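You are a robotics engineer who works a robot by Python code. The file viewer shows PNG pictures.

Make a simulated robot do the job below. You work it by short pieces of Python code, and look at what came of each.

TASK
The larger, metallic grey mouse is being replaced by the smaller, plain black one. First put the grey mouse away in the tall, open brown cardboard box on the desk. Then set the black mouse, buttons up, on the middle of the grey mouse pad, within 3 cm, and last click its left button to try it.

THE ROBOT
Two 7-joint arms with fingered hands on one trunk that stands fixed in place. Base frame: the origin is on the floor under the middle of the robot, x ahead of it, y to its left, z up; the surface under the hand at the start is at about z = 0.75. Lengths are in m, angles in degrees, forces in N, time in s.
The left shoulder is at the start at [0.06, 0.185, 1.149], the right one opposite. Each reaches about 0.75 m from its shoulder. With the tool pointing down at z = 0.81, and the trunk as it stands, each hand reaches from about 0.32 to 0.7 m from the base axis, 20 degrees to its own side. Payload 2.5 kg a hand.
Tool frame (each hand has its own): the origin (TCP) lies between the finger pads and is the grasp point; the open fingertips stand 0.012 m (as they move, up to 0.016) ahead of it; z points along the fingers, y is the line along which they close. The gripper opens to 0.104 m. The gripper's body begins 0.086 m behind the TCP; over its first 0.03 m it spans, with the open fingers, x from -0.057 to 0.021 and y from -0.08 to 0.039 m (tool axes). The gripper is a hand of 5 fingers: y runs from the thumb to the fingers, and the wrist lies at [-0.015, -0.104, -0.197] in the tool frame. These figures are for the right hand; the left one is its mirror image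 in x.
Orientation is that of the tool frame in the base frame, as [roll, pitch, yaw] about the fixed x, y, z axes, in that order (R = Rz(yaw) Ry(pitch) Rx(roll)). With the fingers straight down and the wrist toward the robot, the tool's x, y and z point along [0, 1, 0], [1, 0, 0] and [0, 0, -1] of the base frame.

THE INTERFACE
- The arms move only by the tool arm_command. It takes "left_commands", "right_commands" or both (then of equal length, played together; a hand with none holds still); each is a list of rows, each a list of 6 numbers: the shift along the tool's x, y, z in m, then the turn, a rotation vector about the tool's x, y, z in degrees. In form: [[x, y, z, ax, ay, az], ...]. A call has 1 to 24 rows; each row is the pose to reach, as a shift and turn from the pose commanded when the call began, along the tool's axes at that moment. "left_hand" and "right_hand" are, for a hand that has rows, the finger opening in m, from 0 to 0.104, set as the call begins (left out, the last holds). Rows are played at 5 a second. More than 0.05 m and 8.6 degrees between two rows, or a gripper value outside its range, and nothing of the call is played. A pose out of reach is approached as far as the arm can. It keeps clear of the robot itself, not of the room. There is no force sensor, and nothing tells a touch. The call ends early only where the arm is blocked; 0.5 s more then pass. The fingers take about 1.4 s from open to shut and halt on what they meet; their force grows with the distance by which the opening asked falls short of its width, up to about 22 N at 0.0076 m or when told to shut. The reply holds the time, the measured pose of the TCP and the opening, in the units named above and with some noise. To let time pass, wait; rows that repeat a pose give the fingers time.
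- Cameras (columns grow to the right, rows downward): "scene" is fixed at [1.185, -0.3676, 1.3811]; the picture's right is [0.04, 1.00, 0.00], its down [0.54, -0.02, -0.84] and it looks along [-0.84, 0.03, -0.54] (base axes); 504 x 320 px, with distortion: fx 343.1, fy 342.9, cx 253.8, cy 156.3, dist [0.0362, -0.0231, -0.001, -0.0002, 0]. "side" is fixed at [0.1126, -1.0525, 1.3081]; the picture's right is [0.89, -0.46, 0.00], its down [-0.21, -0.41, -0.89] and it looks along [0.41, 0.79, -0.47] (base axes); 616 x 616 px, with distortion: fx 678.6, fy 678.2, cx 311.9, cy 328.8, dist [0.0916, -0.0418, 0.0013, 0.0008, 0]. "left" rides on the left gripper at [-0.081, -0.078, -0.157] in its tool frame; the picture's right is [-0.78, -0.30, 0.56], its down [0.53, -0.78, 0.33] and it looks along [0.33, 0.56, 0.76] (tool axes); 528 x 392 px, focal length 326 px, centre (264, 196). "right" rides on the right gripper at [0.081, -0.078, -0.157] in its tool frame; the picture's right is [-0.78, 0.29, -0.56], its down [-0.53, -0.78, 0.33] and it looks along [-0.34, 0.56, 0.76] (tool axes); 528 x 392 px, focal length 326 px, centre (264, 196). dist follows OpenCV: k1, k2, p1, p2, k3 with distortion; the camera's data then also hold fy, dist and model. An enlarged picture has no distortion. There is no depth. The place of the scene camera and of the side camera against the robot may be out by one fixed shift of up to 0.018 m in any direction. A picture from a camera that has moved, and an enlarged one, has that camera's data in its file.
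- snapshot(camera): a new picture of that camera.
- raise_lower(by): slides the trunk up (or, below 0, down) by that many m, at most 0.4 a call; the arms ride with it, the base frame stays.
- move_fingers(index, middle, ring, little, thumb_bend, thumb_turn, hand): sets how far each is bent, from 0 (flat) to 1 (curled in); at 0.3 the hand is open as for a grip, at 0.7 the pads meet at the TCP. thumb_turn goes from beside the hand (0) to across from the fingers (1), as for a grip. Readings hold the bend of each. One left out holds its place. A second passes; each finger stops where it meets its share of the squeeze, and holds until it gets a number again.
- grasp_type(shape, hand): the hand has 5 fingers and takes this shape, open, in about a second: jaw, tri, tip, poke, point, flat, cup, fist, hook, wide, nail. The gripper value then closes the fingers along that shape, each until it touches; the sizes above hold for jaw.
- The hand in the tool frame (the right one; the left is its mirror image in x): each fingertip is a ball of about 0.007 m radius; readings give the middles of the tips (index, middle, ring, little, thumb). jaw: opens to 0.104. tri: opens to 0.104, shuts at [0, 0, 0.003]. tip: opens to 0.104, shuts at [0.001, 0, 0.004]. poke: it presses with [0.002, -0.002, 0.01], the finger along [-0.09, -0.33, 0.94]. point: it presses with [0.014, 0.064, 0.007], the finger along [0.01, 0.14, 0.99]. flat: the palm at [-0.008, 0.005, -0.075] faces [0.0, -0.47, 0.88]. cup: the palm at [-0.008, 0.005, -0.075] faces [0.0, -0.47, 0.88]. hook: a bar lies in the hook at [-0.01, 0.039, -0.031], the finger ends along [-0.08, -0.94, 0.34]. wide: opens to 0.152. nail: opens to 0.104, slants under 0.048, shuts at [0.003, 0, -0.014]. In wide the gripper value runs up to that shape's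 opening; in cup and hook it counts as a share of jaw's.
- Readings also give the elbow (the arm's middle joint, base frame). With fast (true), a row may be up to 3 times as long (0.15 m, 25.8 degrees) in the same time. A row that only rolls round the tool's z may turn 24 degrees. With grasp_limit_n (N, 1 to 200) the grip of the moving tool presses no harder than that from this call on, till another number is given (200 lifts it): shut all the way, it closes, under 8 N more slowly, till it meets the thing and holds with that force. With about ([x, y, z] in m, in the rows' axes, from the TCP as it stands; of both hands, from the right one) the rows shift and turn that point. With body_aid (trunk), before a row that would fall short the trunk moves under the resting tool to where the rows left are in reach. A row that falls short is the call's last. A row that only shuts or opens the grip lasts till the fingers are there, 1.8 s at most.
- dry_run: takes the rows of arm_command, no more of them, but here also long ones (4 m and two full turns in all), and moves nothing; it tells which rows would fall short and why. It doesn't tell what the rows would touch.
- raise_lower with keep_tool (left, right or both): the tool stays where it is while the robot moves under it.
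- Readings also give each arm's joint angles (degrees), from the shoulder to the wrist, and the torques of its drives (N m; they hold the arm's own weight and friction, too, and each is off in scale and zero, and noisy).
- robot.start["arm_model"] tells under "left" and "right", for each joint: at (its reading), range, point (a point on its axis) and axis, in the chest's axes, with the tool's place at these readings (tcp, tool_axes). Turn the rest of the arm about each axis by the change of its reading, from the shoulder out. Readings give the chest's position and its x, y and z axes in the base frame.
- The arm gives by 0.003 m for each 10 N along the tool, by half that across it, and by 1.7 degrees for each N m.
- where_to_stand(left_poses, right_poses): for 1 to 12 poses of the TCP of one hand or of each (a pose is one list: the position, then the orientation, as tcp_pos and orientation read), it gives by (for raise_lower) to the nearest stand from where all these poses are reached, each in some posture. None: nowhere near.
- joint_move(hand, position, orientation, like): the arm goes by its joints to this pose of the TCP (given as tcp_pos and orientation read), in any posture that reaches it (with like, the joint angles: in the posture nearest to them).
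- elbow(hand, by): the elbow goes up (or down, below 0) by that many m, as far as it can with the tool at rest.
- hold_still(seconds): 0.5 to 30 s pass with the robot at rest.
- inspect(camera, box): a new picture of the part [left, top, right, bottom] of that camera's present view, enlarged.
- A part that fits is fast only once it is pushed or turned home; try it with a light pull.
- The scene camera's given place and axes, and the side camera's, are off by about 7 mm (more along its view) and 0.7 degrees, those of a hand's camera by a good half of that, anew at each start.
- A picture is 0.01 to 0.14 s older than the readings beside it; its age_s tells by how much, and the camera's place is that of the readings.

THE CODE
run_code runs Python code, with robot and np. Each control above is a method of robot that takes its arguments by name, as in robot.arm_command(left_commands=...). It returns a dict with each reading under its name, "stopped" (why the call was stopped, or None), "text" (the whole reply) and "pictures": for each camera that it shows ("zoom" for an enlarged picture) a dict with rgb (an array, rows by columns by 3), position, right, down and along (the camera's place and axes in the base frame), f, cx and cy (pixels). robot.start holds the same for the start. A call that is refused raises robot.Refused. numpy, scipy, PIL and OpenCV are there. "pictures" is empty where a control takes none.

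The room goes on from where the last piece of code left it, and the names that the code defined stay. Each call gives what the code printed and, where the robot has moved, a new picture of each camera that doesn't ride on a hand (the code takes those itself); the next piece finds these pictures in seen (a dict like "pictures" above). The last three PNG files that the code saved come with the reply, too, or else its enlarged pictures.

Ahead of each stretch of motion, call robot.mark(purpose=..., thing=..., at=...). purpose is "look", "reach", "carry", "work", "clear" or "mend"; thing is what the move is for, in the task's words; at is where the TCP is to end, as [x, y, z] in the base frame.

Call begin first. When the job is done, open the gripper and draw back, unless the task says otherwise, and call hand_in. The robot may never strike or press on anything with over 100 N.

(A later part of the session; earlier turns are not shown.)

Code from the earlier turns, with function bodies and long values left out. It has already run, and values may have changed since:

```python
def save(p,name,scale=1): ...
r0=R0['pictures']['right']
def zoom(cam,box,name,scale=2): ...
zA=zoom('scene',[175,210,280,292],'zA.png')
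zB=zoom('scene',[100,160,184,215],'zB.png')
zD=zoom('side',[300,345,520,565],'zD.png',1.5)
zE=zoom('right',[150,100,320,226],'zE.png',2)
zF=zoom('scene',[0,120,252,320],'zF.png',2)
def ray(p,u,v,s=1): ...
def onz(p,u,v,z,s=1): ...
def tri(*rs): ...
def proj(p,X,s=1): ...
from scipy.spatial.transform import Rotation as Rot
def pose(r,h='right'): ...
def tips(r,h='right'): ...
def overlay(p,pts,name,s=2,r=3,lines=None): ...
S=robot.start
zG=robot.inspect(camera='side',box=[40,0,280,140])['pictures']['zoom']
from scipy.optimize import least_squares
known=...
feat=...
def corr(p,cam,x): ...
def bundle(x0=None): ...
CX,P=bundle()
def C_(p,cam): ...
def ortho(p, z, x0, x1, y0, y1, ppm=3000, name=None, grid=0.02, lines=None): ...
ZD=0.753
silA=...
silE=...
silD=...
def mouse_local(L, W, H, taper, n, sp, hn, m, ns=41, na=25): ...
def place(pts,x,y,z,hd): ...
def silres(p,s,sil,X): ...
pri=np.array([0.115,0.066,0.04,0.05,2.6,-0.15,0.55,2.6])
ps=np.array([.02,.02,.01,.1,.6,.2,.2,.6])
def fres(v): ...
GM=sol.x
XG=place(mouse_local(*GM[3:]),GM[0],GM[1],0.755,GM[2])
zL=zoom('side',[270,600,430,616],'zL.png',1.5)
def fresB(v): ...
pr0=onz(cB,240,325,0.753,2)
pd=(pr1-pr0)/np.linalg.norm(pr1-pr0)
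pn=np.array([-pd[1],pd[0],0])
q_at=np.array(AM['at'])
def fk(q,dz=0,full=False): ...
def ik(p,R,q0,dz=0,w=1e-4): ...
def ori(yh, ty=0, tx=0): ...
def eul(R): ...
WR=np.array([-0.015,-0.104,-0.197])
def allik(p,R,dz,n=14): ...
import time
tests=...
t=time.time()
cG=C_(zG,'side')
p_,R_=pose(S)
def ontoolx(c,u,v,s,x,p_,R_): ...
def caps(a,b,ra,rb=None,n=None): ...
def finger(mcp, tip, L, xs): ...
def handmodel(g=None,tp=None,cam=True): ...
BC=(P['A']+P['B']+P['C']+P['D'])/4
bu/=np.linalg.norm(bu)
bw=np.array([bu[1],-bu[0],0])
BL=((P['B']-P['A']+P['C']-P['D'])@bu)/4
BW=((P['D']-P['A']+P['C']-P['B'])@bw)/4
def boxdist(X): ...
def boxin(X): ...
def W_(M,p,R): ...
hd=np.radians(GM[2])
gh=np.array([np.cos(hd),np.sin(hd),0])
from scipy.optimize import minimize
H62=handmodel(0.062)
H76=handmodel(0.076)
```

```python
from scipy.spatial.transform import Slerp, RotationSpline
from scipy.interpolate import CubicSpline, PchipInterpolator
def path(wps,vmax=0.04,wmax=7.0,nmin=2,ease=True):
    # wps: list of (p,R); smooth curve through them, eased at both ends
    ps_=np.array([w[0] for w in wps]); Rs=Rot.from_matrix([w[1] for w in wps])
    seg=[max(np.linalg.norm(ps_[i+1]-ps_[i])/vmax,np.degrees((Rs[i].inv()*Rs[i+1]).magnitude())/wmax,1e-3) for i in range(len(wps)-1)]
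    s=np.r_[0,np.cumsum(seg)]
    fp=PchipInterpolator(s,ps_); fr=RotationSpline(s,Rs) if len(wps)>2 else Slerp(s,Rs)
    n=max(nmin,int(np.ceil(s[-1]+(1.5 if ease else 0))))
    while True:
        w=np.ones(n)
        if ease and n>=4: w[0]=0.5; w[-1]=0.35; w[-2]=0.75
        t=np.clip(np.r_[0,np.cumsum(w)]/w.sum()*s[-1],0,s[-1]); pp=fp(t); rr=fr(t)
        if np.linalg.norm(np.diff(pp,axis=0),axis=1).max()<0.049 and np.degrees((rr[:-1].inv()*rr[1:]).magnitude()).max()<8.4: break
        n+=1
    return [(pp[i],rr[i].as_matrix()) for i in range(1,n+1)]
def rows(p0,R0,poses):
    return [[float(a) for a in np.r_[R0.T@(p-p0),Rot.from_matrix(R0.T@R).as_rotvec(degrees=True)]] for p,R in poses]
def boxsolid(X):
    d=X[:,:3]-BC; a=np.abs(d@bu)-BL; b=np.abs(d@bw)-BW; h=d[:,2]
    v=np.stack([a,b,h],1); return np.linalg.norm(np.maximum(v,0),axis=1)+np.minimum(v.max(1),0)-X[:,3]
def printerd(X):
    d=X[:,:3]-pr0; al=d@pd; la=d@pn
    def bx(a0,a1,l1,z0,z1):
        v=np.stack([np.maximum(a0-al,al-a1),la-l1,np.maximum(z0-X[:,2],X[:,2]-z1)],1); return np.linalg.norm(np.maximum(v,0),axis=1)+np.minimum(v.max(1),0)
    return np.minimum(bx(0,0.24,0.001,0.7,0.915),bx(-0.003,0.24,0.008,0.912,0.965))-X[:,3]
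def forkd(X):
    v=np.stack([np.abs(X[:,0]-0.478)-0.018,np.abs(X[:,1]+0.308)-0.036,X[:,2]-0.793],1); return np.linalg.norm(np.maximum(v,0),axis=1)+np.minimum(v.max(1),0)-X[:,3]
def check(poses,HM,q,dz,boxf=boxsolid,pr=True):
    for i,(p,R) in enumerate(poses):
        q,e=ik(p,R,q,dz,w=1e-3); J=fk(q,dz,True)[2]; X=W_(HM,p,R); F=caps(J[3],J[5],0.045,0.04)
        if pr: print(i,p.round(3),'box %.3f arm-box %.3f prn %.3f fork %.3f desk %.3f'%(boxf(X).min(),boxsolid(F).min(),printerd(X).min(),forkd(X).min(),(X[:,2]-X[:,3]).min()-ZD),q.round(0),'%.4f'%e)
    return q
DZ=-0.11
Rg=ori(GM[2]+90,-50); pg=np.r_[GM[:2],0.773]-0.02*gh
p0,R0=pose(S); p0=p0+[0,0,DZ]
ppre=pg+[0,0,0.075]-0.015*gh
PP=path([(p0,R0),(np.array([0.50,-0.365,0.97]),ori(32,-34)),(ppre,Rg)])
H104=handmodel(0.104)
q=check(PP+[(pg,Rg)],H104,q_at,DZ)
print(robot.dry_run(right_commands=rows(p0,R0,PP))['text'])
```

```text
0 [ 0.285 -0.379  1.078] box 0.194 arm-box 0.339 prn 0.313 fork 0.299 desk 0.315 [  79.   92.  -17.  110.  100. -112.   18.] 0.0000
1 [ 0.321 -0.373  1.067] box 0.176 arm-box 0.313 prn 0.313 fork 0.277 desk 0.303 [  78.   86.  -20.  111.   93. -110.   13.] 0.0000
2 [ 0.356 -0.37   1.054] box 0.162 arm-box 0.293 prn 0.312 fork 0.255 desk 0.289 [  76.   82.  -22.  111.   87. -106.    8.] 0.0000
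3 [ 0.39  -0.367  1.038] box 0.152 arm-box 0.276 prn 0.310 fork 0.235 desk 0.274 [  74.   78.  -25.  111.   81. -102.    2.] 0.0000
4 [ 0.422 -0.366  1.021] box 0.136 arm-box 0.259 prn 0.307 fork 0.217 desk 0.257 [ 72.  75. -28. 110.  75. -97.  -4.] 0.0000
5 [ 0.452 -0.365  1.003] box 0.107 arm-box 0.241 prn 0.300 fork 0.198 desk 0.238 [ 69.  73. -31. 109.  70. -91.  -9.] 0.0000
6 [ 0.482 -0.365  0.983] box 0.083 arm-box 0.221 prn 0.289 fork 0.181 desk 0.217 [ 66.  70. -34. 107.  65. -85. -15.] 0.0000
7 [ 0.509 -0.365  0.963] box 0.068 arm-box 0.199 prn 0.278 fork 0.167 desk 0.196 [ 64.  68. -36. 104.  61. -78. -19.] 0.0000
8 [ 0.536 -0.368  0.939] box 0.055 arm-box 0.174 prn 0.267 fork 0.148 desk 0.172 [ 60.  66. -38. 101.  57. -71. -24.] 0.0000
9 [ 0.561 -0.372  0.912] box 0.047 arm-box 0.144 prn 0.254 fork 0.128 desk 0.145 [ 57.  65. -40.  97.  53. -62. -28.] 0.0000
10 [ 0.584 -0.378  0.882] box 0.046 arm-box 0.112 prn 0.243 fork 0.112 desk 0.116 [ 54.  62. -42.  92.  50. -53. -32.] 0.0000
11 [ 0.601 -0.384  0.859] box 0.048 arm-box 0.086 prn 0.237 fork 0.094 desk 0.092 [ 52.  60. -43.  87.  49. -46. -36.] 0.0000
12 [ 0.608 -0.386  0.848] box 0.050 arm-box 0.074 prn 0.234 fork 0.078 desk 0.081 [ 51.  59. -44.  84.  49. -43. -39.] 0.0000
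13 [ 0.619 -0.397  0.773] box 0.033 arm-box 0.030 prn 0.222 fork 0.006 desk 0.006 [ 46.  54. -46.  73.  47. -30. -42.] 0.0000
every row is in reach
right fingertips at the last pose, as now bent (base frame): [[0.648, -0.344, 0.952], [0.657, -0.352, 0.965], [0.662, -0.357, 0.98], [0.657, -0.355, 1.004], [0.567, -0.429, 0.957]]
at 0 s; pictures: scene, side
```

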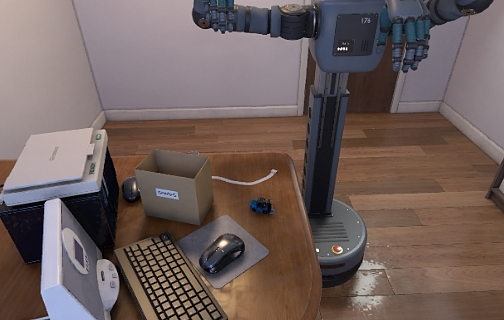

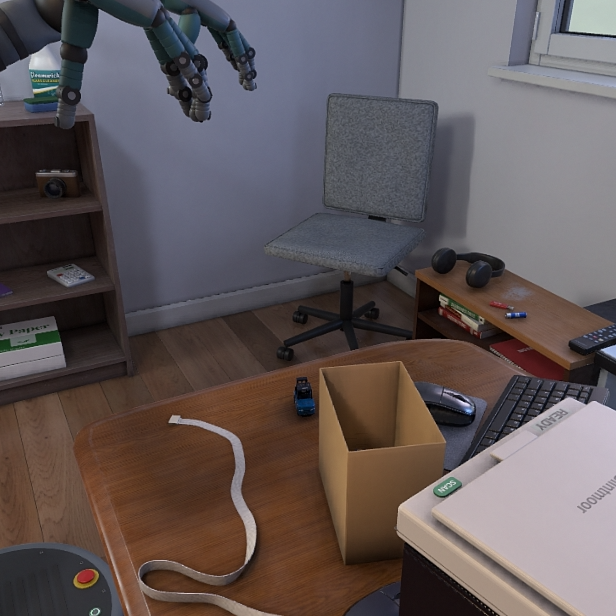

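```python
robot.mark(purpose='reach',thing='grey mouse',at=[float(a) for a in pg])
r=robot.raise_lower(by=DZ); print(r['stopped'],r['right_tcp_pos'],r['chest position'])
r=robot.grasp_type(shape='tri',hand='right'); print(r['right_fingertips'],r['right_bend'],r['right_grip_width'])
def go(wps,r0=None,hand=None,verbose=True,start=None,**kw):
    global last,CMD
    p0,R0=start if start is not None else CMD
    pk={k:kw.pop(k) for k in ('vmax','wmax','nmin','ease') if k in kw}
    PP=path([(p0,R0)]+wps,**pk); assert len(PP)<=24,len(PP)
    if hand is not None: kw['right_hand']=hand
    last=robot.arm_command(right_commands=rows(p0,R0,PP),**kw); CMD=PP[-1]
    p,R=pose(last)
    if verbose: print('rows',len(PP),'stopped',last['stopped'],'t',last['clock'],'tcp',p,'err',p-CMD[0],'rot err %.2f'%np.degrees(Rot.from_matrix(R@CMD[1].T).magnitude()),'grip',last['right_grip_width'],'q',last['right_joint angles'],'elbow',last['right_elbow'],'chest',last['chest position'])
    return last
CMD=pose(r)
r=go([(np.array([0.50,-0.365,0.97]),ori(32,-34)),(ppre,Rg)])
print(r['text']); print(r['pictures'].keys())
r1=robot.snapshot(camera='right')['pictures']['right']; save(r1,'r1.png',2)
s1=zoom('side',[180,200,500,520],'s1.png',1.5)
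c1=zoom('scene',[130,120,330,290],'c1.png',2)
```

```text
None [0.2654, -0.3835, 1.0834] [0.0021, -0.0009, 1.0389]
[[0.01, 0.0573, 0.0031], [-0.0093, 0.059, 0.0037], [-0.0249, -0.0085, -0.0516], [-0.0373, -0.0093, -0.0567], [-0.0003, -0.0592, 0.0018]] [0.31, 0.3, 0.93, 0.93, 0.3, 0.97] 0.1019
rows 13 stopped None t 6.5 tcp [ 0.6066 -0.3825  0.8487] err [-0.0018  0.004   0.0007] rot err 0.39 grip 0.1019 q [48.0, 58.3, -39.2, 86.4, 46.8, -45.3, -38.7] elbow [0.1841, -0.4089, 0.9484] chest [0.0041, -0.0002, 1.0392]
clock: 6.5
left_tcp_pos: [0.4666, -0.039, 1.0471]
left_orientation: [-179.8, 0.0, 90.0]
left_grip_width: 0.1035
left_shape: jaw
left_bend: [0.3, 0.3, 0.3, 0.3, 0.3, 0.97]
left_fingertips: [[-0.0058, 0.0587, 0.0026], [0.0106, 0.0586, 0.004], [0.0282, 0.0599, -0.0008], [0.0429, 0.057, -0.0188], [-0.0002, -0.0591, 0.0016]]
left_joint angles: [110.9, 8.4, -71.0, 83.7, 71.6, -104.0, 70.3]
left_joint torques: [10.8, 0.41, 4.6, -0.86, -0.65, 0.29, 0.07]
left_elbow: [0.3098, 0.2063, 1.1401]
right_tcp_pos: [0.6066, -0.3825, 0.8487]
right_orientation: [-179.9, 49.7, 134.5]
right_grip_width: 0.1019
right_shape: tri
right_bend: [0.31, 0.3, 0.95, 0.96, 0.3, 0.97]
right_fingertips: [[0.01, 0.0573, 0.0031], [-0.0093, 0.059, 0.0037], [-0.0246, -0.0072, -0.0546], [-0.0361, -0.0083, -0.0622], [0.0001, -0.0605, 0.0024]]
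right_joint angles: [48.0, 58.3, -39.2, 86.4, 46.8, -45.3, -38.7]
right_joint torques: [6.43, 4.49, 5.16, 1.98, -0.31, 0.74, 0.19]
right_elbow: [0.1841, -0.4089, 0.9484]
right joints allow a turn about the tool's z of: [200.0, -110.0]
trunk travel left (down, up): [-0.594, 0.256]
chest position: [0.0041, -0.0002, 1.0392]
chest axes: [[1.0, 0.0, -0.0041], [0.0, 1.0, 0.0019], [0.0041, -0.0019, 1.0]]
dict_keys([])
s1.png (616, 616, 3) 1313.5 254.5 248.6
c1.png (319, 504, 3) 645.5 296.2 68.2
at 7 s; pictures: scene, side, r1.png, s1.png, c1.png
```

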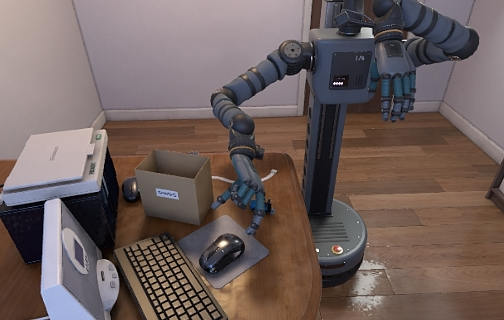

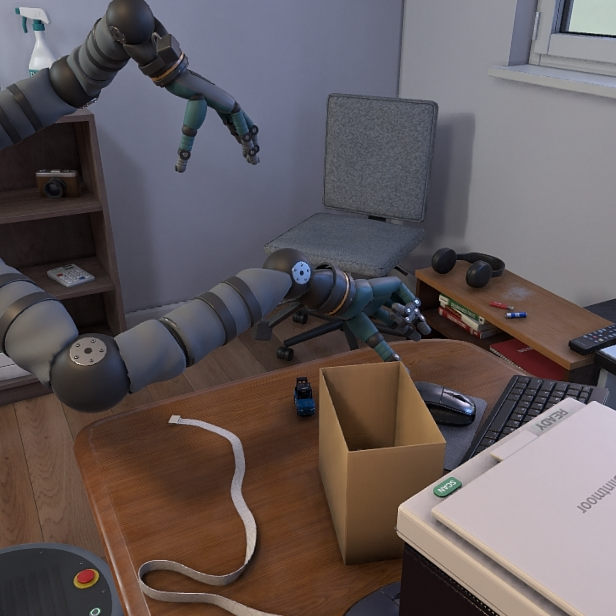

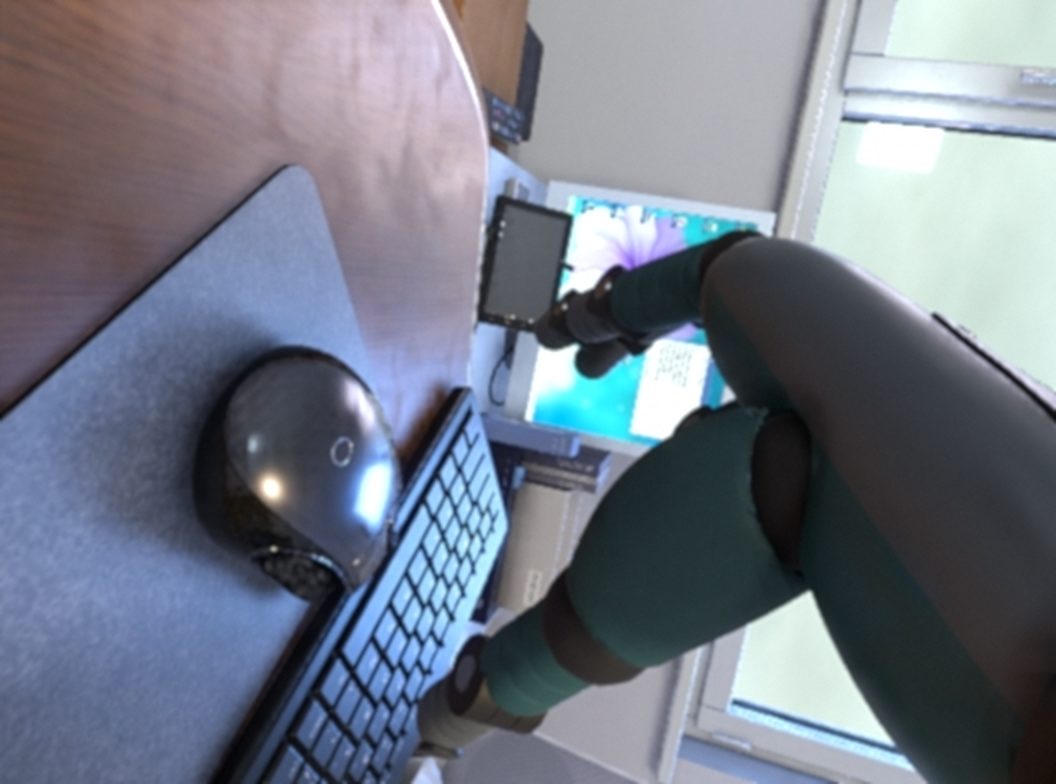

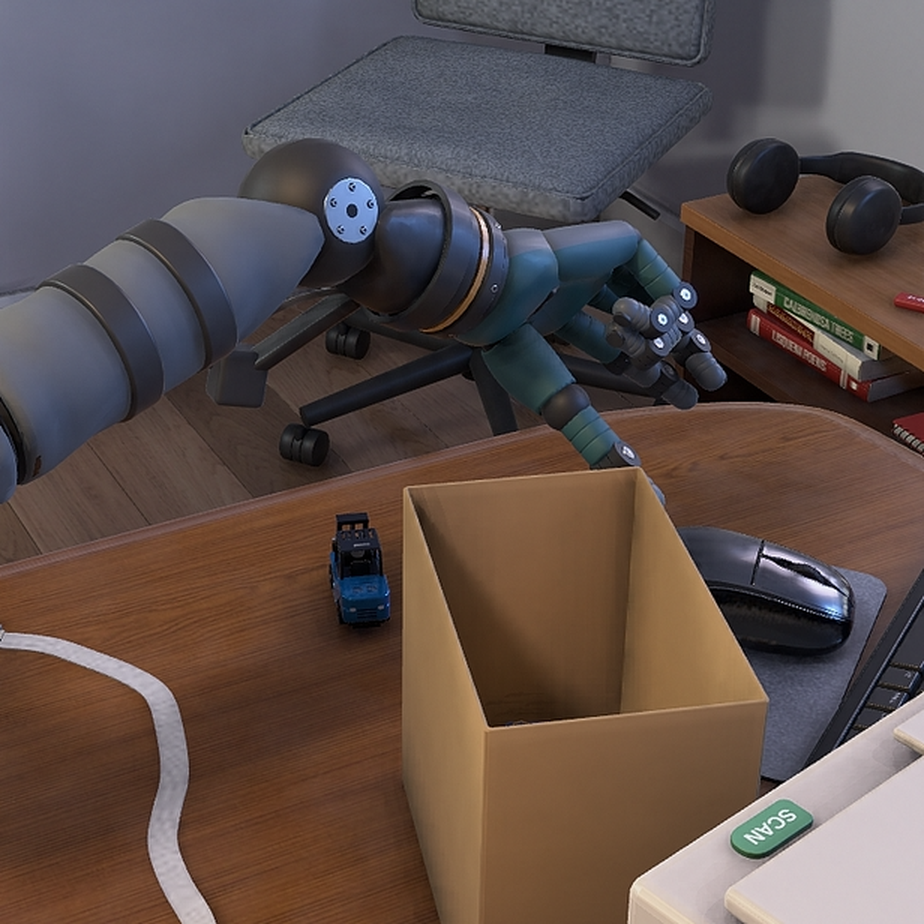

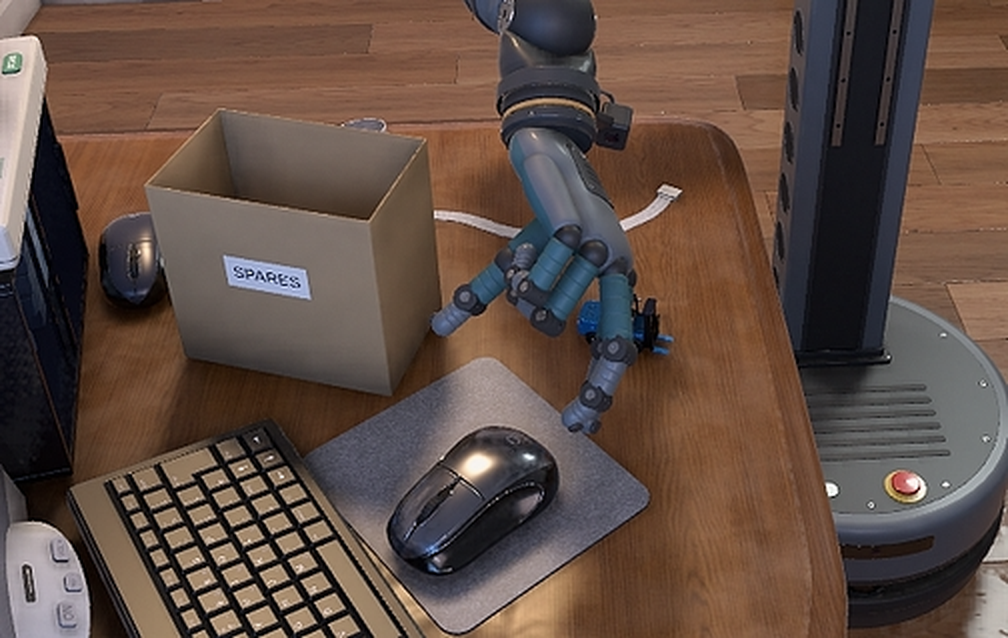

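```python
def meas(n=12):
    rs=[robot.snapshot(camera='right') for _ in range(n)]
    ps_=np.array([a['right_tcp_pos'] for a in rs]); Rm=Rot.from_euler('xyz',[a['right_orientation'] for a in rs],degrees=True).mean().as_matrix()
    tp=np.mean([a['right_fingertips'] for a in rs],0)
    return ps_.mean(0),Rm,tp,ps_.std(0),rs[-1]
pm,Rm,tpm,sd,rr=meas(); print(pm,sd,eul(Rm),rr['clock']); print(tpm)
print('cam',r1['position'],pm+Rm@[0.081,-0.078,-0.157])
T=pm+tpm@Rm.T
print('scene',proj(C_(c1,'scene'),T,2)); print('side',proj(C_(s1,'side'),T,1.5)); print('right',proj(C_(r1,'right'),T,2))
print('logo',proj(C_(r1,'right'),P['logo'],2),proj(r1,P['logo'],2))
print('housing',(tri(ray(C_(s1,'side'),238,378,1.5),ray(C_(c1,'scene'),613,125,2))[0]-pm)@Rm)
overlay(C_(r1,'right'),XG[::3],'a.png',2,1)
c2=robot.inspect(camera='scene',box=[195,140,295,235])['pictures']['zoom']; overlay(C_(c2,'scene'),T,'c2.png',2)
s2=robot.inspect(camera='side',box=[240,250,440,400])['pictures']['zoom']; overlay(C_(s2,'side'),T,'s2.png',1.5)
```

```text
Traceback (most recent call last):
  File "code17", line 7, in <module>
    pm,Rm,tpm,sd,rr=meas(); print(pm,sd,eul(Rm),rr['clock']); print(tpm)
                    ~~~~^^
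  File "code17", line 4, in meas
    ps_=np.array([a['right_tcp_pos'] for a in rs]); Rm=Rot.from_euler('xyz',[a['right_orientation'] for a in rs],degrees=True).mean().as_matrix()
                  ~^^^^^^^^^^^^^^^^^
KeyError: 'right_tcp_pos'
at 7 s; pictures: none, as the robot has not moved
```

```python
print([robot.snapshot(camera='right')['pictures']['right']['position'] for _ in range(3)])
pm,Rm=pose(r); tpm=np.array(r['right_fingertips'])
print('cam',r1['position'],pm+Rm@[0.081,-0.078,-0.157],CMD[0]+CMD[1]@[0.081,-0.078,-0.157])
for rr,pic in ((S,r0),(r,r1)):
    a,B=pose(rr); print('cam in tool',(pic['position']-a)@B,pic['along']@B,pic['right']@B)
print('fk',fk(np.array(r['right_joint angles']),DZ)[0])
T=pm+tpm@Rm.T
print('scene',proj(C_(c1,'scene'),T,2)); print('side',proj(C_(s1,'side'),T,1.5)); print('right',proj(C_(r1,'right'),T,2))
print('logo',proj(C_(r1,'right'),P['logo'],2),proj(r1,P['logo'],2))
print('housing',(tri(ray(C_(s1,'side'),238,378,1.5),ray(C_(c1,'scene'),613,125,2))[0]-pm)@Rm)
overlay(C_(r1,'right'),XG[::3],'a.png',2,1)
c2=robot.inspect(camera='scene',box=[195,140,295,235])['pictures']['zoom']; overlay(C_(c2,'scene'),T,'c2.png',2)
s2=robot.inspect(camera='side',box=[240,250,440,400])['pictures']['zoom']; overlay(C_(s2,'side'),T,'s2.png',1.5)
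```

```text
[array([ 0.4311, -0.3153,  0.8881]), array([ 0.4311, -0.3153,  0.8881]), array([ 0.4311, -0.3153,  0.8881])]
cam [ 0.4311 -0.3153  0.8881] [ 0.4304 -0.3141  0.8886] [ 0.4318 -0.3187  0.8869]
cam in tool [ 0.0804 -0.0779 -0.1574] [-0.3336  0.5558  0.7615] [-0.7766  0.2959 -0.5562]
cam in tool [ 0.0805 -0.0783 -0.1557] [-0.3346  0.5552  0.7614] [-0.7756  0.2966 -0.5573]
fk [ 0.6042 -0.3833  0.852 ]
scene [[589.7134 424.0743]
 [576.0026 419.6764]
 [533.6426 272.6547]
 [529.5222 254.8098]
 [445.0152 326.8117]]
side [[681.1581 400.7999]
 [709.6049 377.8518]
 [618.6573 336.525 ]
 [623.3215 311.4119]
 [646.8634 506.6626]]
right [[549.2045 332.419 ]
 [592.8012 361.3097]
 [735.4608 525.9734]
 [796.9174 548.5752]
 [443.3263 721.5807]]
logo [[344.3823 460.5174]] [[346.8907 473.8121]]
housing [ 0.0823 -0.0877 -0.1708]
at 7 s; pictures: a.png, c2.png, s2.png
```

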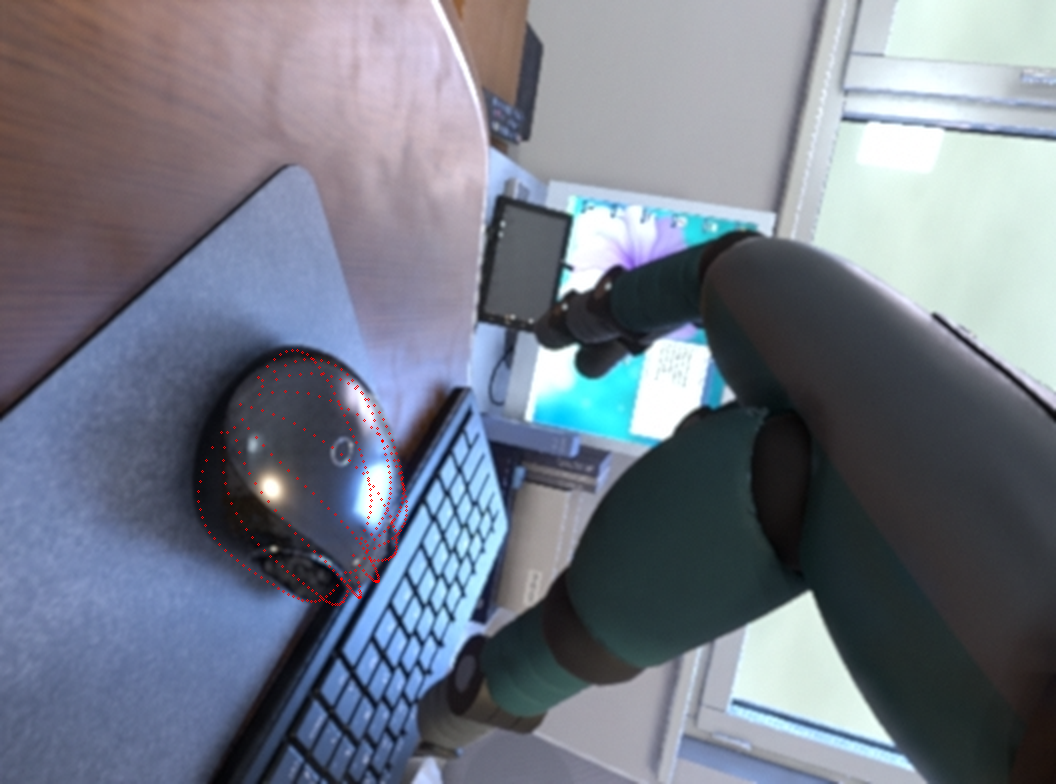

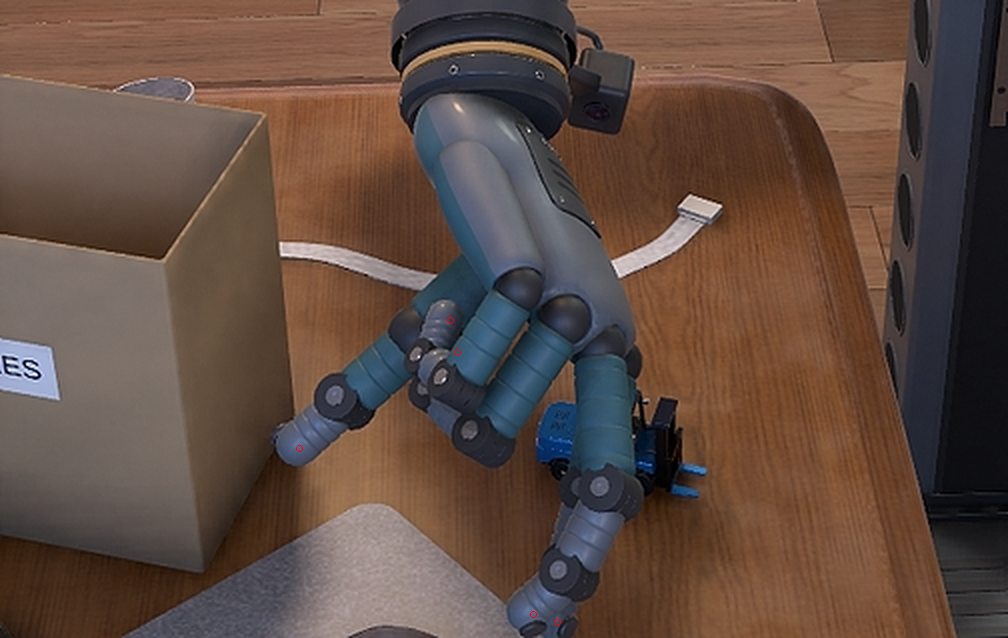

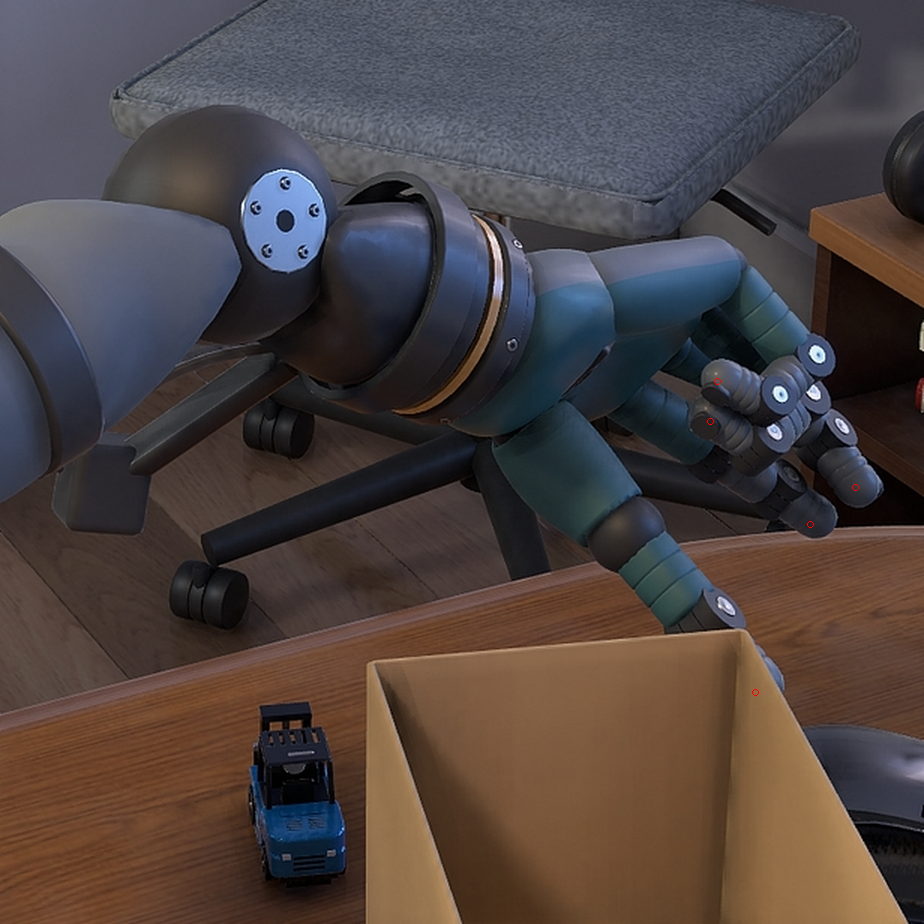

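```python
CAMT=np.array([0.0806,-0.078,-0.1568])
CAMR=np.stack([r0['right']@pose(S)[1],r0['down']@pose(S)[1],r0['along']@pose(S)[1]],1)
CAMR=Rot.from_matrix([CAMR,np.stack([r1['right']@Rm,r1['down']@Rm,r1['along']@Rm],1)]).mean().as_matrix()
def campose(pic=None):
    pic=pic or robot.snapshot(camera='right')['pictures']['right']
    B=Rot.from_matrix(np.stack([pic['right'],pic['down'],pic['along']],1)).as_matrix(); R=B@CAMR.T
    return np.array(pic['position'])-R@CAMT,R
pc,Rc=campose(r1); print('tcp by cam',pc,'read',pm,'cmd',CMD[0])
pb=(pc+pm)/2; T=pb+tpm@Rc.T
known+= [('scene',c2,2,(297,444),T[4]),('scene',c2,2,(530,612),T[1]),('side',s2,1.5,(859,484),T[1]),('side',s2,1.5,(815,516),T[0]),('side',s2,1.5,(720,377),T[3]),
 ('right',r1,2,(553,332),T[0]),('right',r1,2,(594,361),T[1]),('right',r1,2,(445,720),T[4])]
feat['logo'].append(('right',r1,2,(341,452)))
CX,P=bundle()
cA=C_(zA,'scene');cE=C_(zE,'right');cD=C_(zD,'side');cB=C_(zB,'scene');cL=C_(zL,'side');cF=C_(zF,'scene');cr1=C_(r1,'right')
sil1=[(293,345),(330,352),(365,385),(390,430),(402,480),(400,520),(388,555),(360,585),(315,601),(280,585),(245,555),(210,525),(195,485),(200,440),(220,398),(255,360)]
def fres(v):
    X=place(mouse_local(*v[3:11]),v[0],v[1],v[11],v[2])
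    r=np.concatenate([silres(cA,2,silA,X),silres(cE,2,silE,X),silres(cD,1.5,silD,X),silres(cr1,2,sil1,X)])/0.001
    mid=(P['seamL']+P['seamR'])/2
    l=np.array([-np.sin(np.radians(v[2])),np.cos(np.radians(v[2]))])
    r2=[(mid[:2]-v[:2])@l/0.001,(P['logo'][:2]-v[:2])@l/0.001,(v[11]-0.755)/0.002]
    return np.concatenate([r,r2,(v[3:11]-pri)/ps])
sol=least_squares(fres,np.r_[GM[:11],0.755],x_scale=np.r_[.01,.01,5,ps,.01]); GM=sol.x; print(GM,np.abs(sol.fun).max(),sol.fun.std())
# pad height from its edge in two views
print('pad corner',tri(ray(cr1,293,165,2),ray(cA,425,617,2),ray(cE,492,182,2)))
```

```text
tcp by cam [ 0.607  -0.3834  0.8482] read [ 0.6066 -0.3825  0.8487] cmd [ 0.6084 -0.3865  0.848 ]
A [ 0.3842 -0.5911  0.9003] [0.0001, 0.0001]
B [ 0.4326 -0.4415  0.901 ] [0.0002, 0.0005, 0.0005]
C [ 0.526  -0.4713  0.9007] [0.0006, 0.0004, 0.0007]
D [ 0.4775 -0.6213  0.9002] [0.0005, 0.0001, 0.0005]
Abot [ 0.3833 -0.5921  0.7523] [0.0001, 0.0001]
Bbot [ 0.4314 -0.4419  0.7511] [0.0017, 0.0017, 0.0007]
logo [ 0.6072 -0.3849  0.7881] [0.0009, 0.0004, 0.0005]
seamL [ 0.6531 -0.4024  0.7872] [0.0004, 0.0005, 0.0002]
seamR [ 0.6242 -0.431   0.7871] [0.0001, 0.0002, 0.0002]
belt [ 0.3001 -0.2562  0.7556] [0.0008, 0.0012, 0.0008]
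b_seamL [ 0.3822 -0.6578  0.7822] [0.0004, 0.0004]
b_seamM [ 0.3866 -0.6746  0.785 ] [0.0001, 0.0001]
shift [-0.0001  0.0093  0.004 ]
scene [0.0007 0.0009 0.0049] [-0.1666  0.0629  0.5649]
side [ 0.0004 -0.0025 -0.001 ] [-0.2461 -0.0663  0.2579]
right [-0.001   0.0041  0.0041] [-0.3921 -0.0954  0.0146]
known err [0.001, 0.0004, 0.0007, 0.0015, 0.0009, 0.0008, 0.0005, 0.0024, 0.0008, 0.0006, 0.0024, 0.0011, 0.001, 0.001, 0.0002, 0.0003, 0.0012, 0.0003, 0.0007, 0.0003, 0.0004]
[  0.6327  -0.4105 -45.8334   0.114    0.0647   0.0402   0.1093   3.4481
  -0.2456   0.4797   2.4003   0.7538] 2.086363530757698 0.9208263382248959
pad corner (array([ 0.6984, -0.377 ,  0.7349]), [0.0878, 0.0436, 0.0475])
at 7 s; pictures: none, as the robot has not moved
```

```python
print('pad corner',tri(ray(cr1,293,165,2),ray(cA,828,328,2),ray(cE,120,158,2)))
ZD=0.7515; ZP=0.754
BC=(P['A']+P['B']+P['C']+P['D'])/4; ZR=BC[2]
hd=np.radians(GM[2]); gh=np.array([np.cos(hd),np.sin(hd),0])
XG=place(mouse_local(*GM[3:11]),GM[0],GM[1],ZP,GM[2])
Rg=ori(GM[2]+90,-50); pg=np.r_[GM[:2],ZP+0.0195]-0.021*gh
CMD=(pb,Rc)
r=go([(pg,Rg)],vmax=0.025)
pc,Rc=campose(); print('by cam',pc,pc-pg)
r2=robot.snapshot(camera='right')['pictures']['right']; save(r2,'r2.png',2)
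c3=robot.inspect(camera='scene',box=[185,190,275,280])['pictures']['zoom']; save(c3,'c3.png',2)
```

```text
pad corner (array([ 0.6248, -0.3006,  0.7519]), [0.0013, 0.0004, 0.0013])
rows 5 stopped None t 7.9 tcp [ 0.6204 -0.3974  0.7719] err [ 0.0023 -0.002  -0.0016] rot err 0.38 grip 0.1019 q [42.5, 53.1, -41.2, 74.6, 44.6, -32.1, -42.5] elbow [0.1876, -0.3951, 0.9218] chest [0.0042, -0.0003, 1.0392]
by cam [ 0.6197 -0.3972  0.7703] [ 0.0016 -0.0018 -0.0032]
at 8 s; pictures: scene, side, r2.png, c3.png
```

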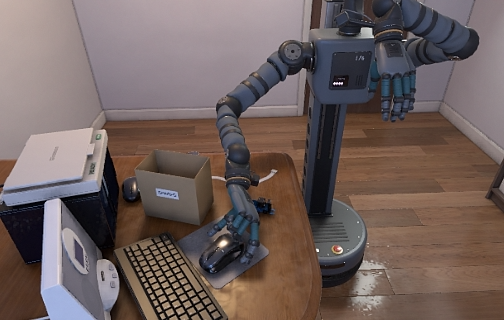

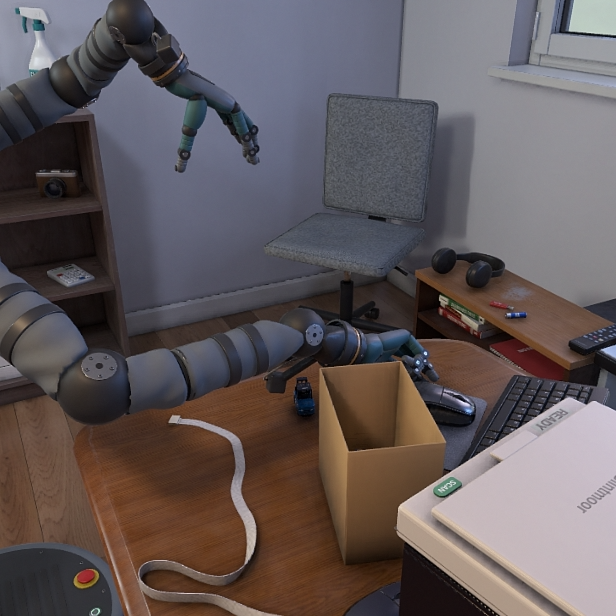

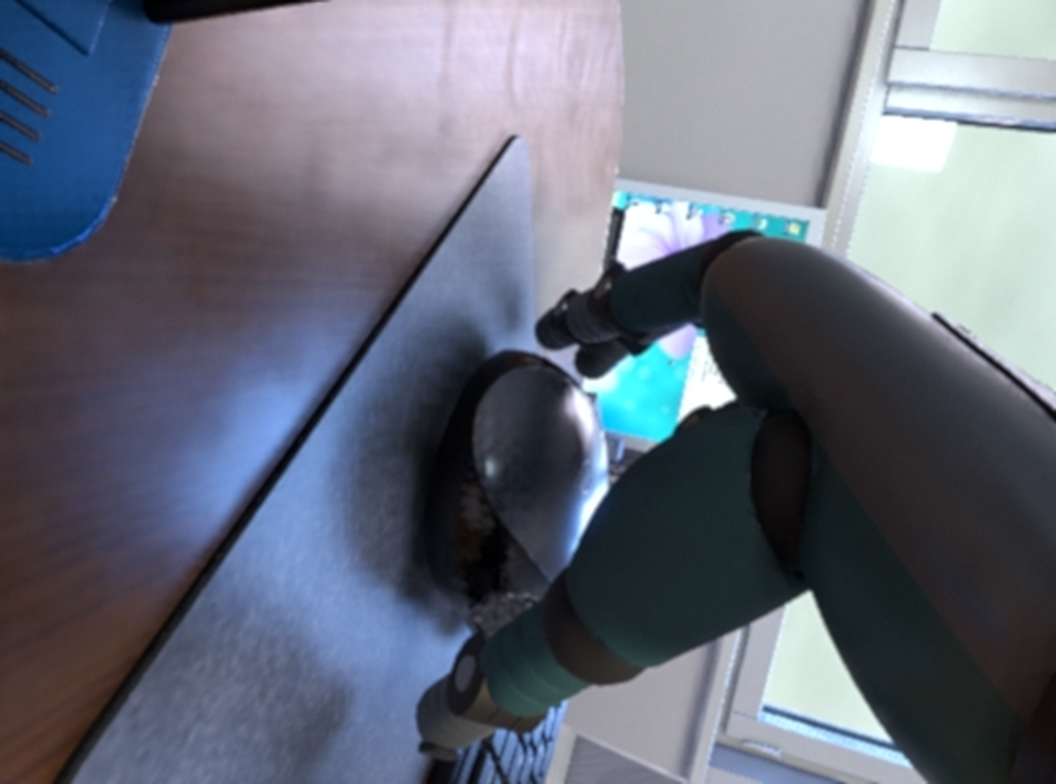

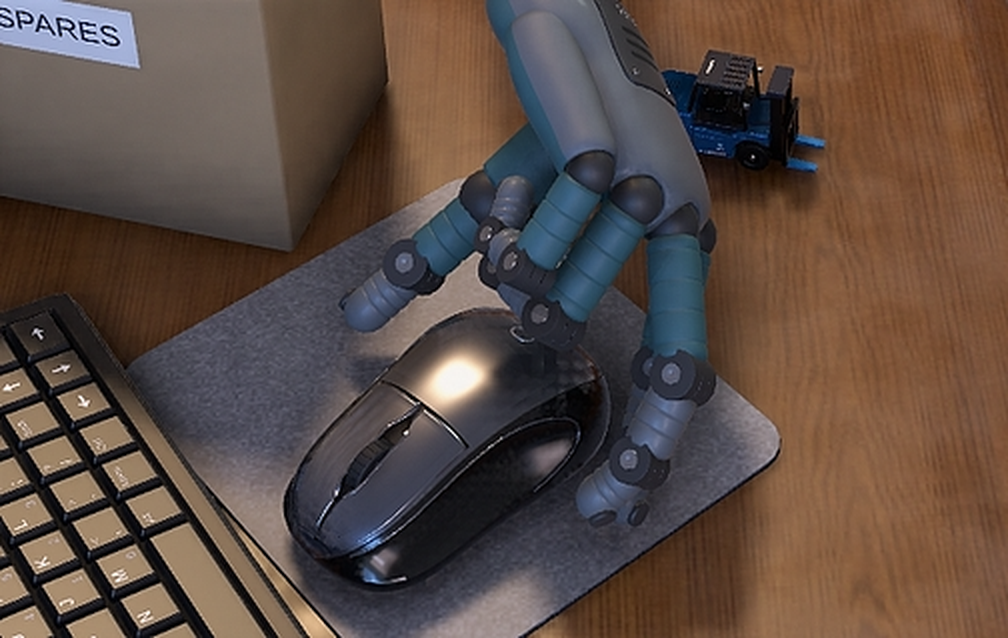

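```python
p_now=(pc+pose(r)[0])/2
d=np.array([-0.002,0.002,0.002])
row=rows(p_now,Rg,[(p_now+d,Rg)])
r=robot.arm_command(right_commands=row*7,right_hand=0.0,grasp_limit_n=15); last=r
CMD=(p_now+d,Rg)
print(r['stopped'],r['clock'],r['right_tcp_pos'],r['right_grip_width'],r['right_fingertips'],r['right_bend'])
pc,Rc=campose(); print('by cam',pc)
r3=robot.snapshot(camera='right')['pictures']['right']; save(r3,'r3.png',2)
c3=robot.inspect(camera='scene',box=[185,190,275,280])['pictures']['zoom']; save(c3,'c3.png',2)
s3=robot.inspect(camera='side',box=[380,330,490,440])['pictures']['zoom']; save(s3,'s3.png',1.5)
```

```text
None 9.8 [0.6175, -0.395, 0.7744] 0.0624 [[0.0085, 0.0415, 0.0034], [-0.0084, 0.034, 0.0035], [-0.0246, -0.0072, -0.0546], [-0.0361, -0.0083, -0.0622], [-0.0002, -0.0412, 0.0029]] [0.44, 0.5, 0.95, 0.96, 0.46, 0.99]
by cam [ 0.6172 -0.3943  0.7758]
at 10 s; pictures: scene, side, r3.png, c3.png, s3.png
```

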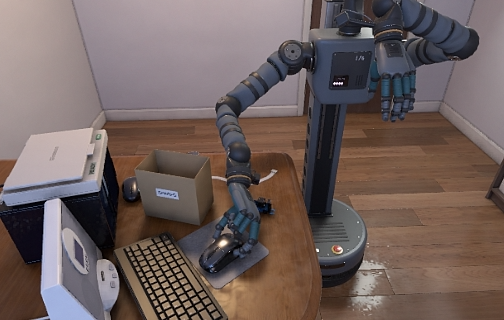

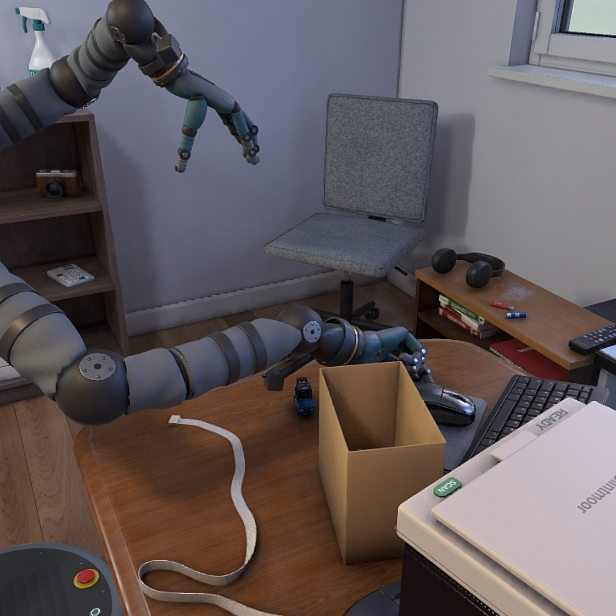

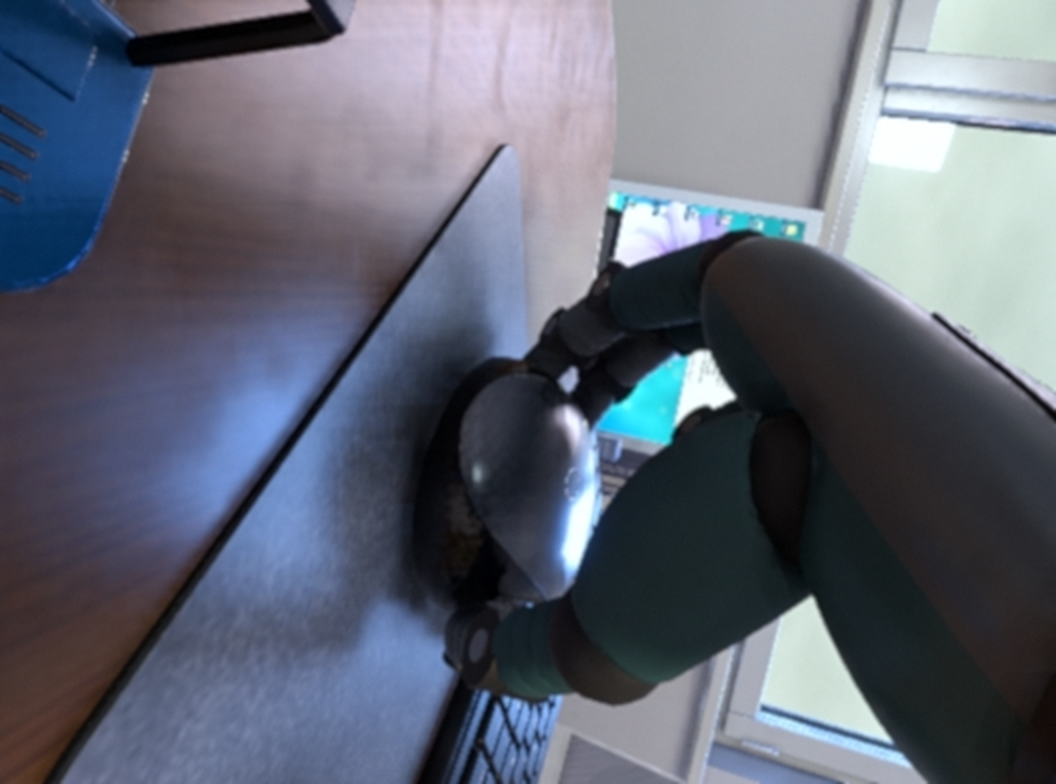

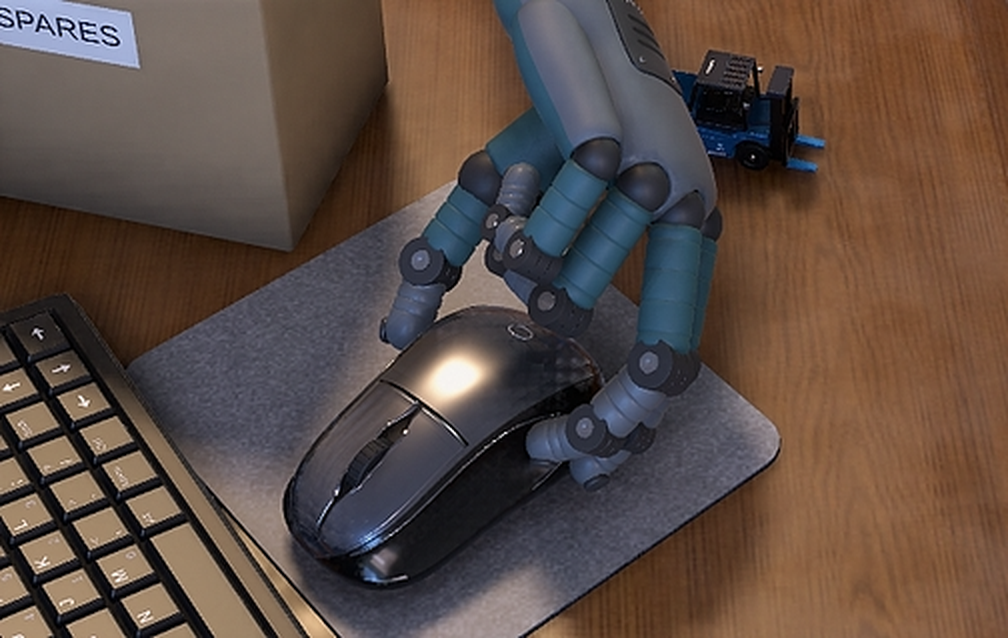

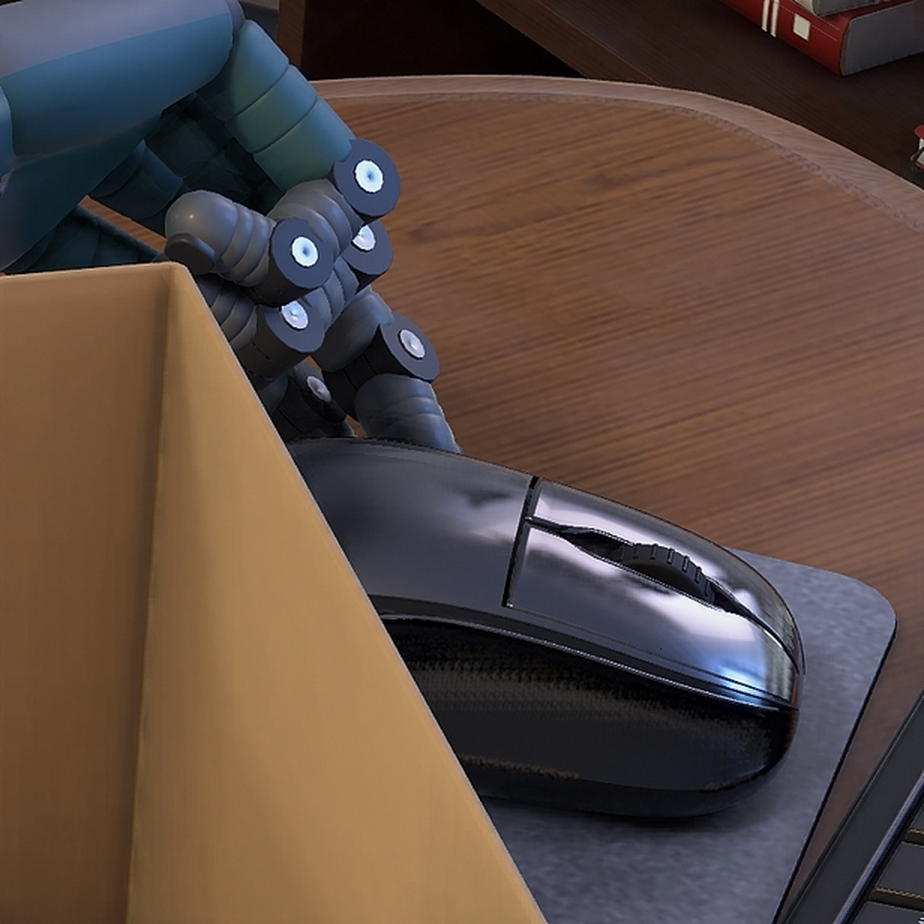

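```python
pgrip=(pc+pose(r)[0])/2; Rgrip=Rot.from_matrix([Rc,pose(r)[1]]).mean().as_matrix()
CMD=(pgrip,Rgrip)
Mg=((XG-pgrip)@Rgrip)
tpg=np.array(r['right_fingertips'])
def handmodel2(tp):
    H=handmodel(tp=tp,cam=False)
    ax=np.array([0,-0.605,-0.796]); e1=np.array([1,0,0.]); e2=np.cross(ax,e1)
    ring=[np.r_[WR-ax*d+0.036*(np.cos(a)*e1+np.sin(a)*e2),0.011] for d in (0.045,0.06,0.072) for a in np.linspace(0,6.28,16)]
    return np.vstack([H,ring,[[0.082,-0.088,-0.171,0.023]],caps([0.082,-0.088,-0.171],[0.02,-0.085,-0.17],0.012)])
Hg=handmodel2(tpg)
tpo=tpg.copy(); tpo[0,1]=tpo[1,1]=0.047; tpo[4,1]=-0.048; Ho=handmodel2(tpo)
Ml=Mg[::2]
def mk(v,gap=0.003):
    R=ori(-108+v[2],v[3],v[4]); p=BC+v[0]*bu+v[1]*bw; p[2]=0
    p[2]=ZD+0.002+gap-(Ml@R.T)[:,2].min(); return p,R
def cls(p,R): return boxin(W_(Ho,p,R)).min(),boxin(W_(Hg,p,R)).min(),boxin(W_(Ml,p,R)).min()
for yaw in (0,10,20,30,40,50,60):
    f=lambda u:-min(cls(*mk([u[0]*.01,u[1]*.01,yaw,u[2]*10,u[3]*10])))+0.00003*(u[2]**2+u[3]**2)
    s=minimize(f,np.zeros(4),method='Nelder-Mead',options=dict(maxfev=500,initial_simplex=np.vstack([np.zeros(4),np.eye(4)*0.6])))
    v=[s.x[0]*.01,s.x[1]*.01,yaw,s.x[2]*10,s.x[3]*10]; p,R=mk(v)
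    q,e=ik(p,R,np.array([60,56,-50,63,32,-100,70.]),DZ,w=1e-3)
    print(np.round(v,4),np.round(cls(p,R),4),p,q.round(0),round(e,4))
c4=C_(c3,'scene'); overlay(c4,W_(Hg,pgrip,Rgrip)[:,:3],'a.png',2,1)
```

```text
[ -0.0019   0.0081   0.      -5.7637 -11.8764] [0.002 0.002 0.002] [ 0.4622 -0.5356  0.824 ] [  71.   45.  -55.   46.   17. -108.   91.] 0.0
[ 0.0036  0.0069 10.     -2.9763  3.7674] [0.0025 0.0025 0.0025] [ 0.4628 -0.53    0.8261] [  67.   54.  -46.   56.   30. -104.   83.] 0.0
[ 0.0002  0.0058 20.     -1.6426  1.9016] [0.0026 0.0026 0.0026] [ 0.4606 -0.5329  0.8269] [  62.   60.  -45.   66.   33. -100.   79.] 0.0
[ 0.0012  0.0043 30.     -1.4692 -0.9187] [0.0032 0.0032 0.0032] [ 0.4596 -0.5315  0.827 ] [ 57.  65. -45.  75.  35. -94.  76.] 0.0
[ 0.0035 -0.0003 40.      0.7883 -0.3803] [0.0016 0.0016 0.0016] [ 0.4559 -0.5279  0.8283] [ 53.  72. -44.  82.  43. -86.  72.] 0.0
[-0.0014 -0.0026 50.      1.0856 -7.5854] [0.0001 0.0001 0.0064] [ 0.4522 -0.5318  0.8285] [ 50.  81. -51.  92.  42. -73.  73.] 0.0
[ 0.0182 -0.0023 60.      0.7137 -7.854 ] [-0.0043 -0.0033  0.0098] [ 0.4585 -0.5133  0.8283] [ 50.  83. -52.  95.  45. -66.  68.] 0.0
at 10 s; pictures: a.png
```

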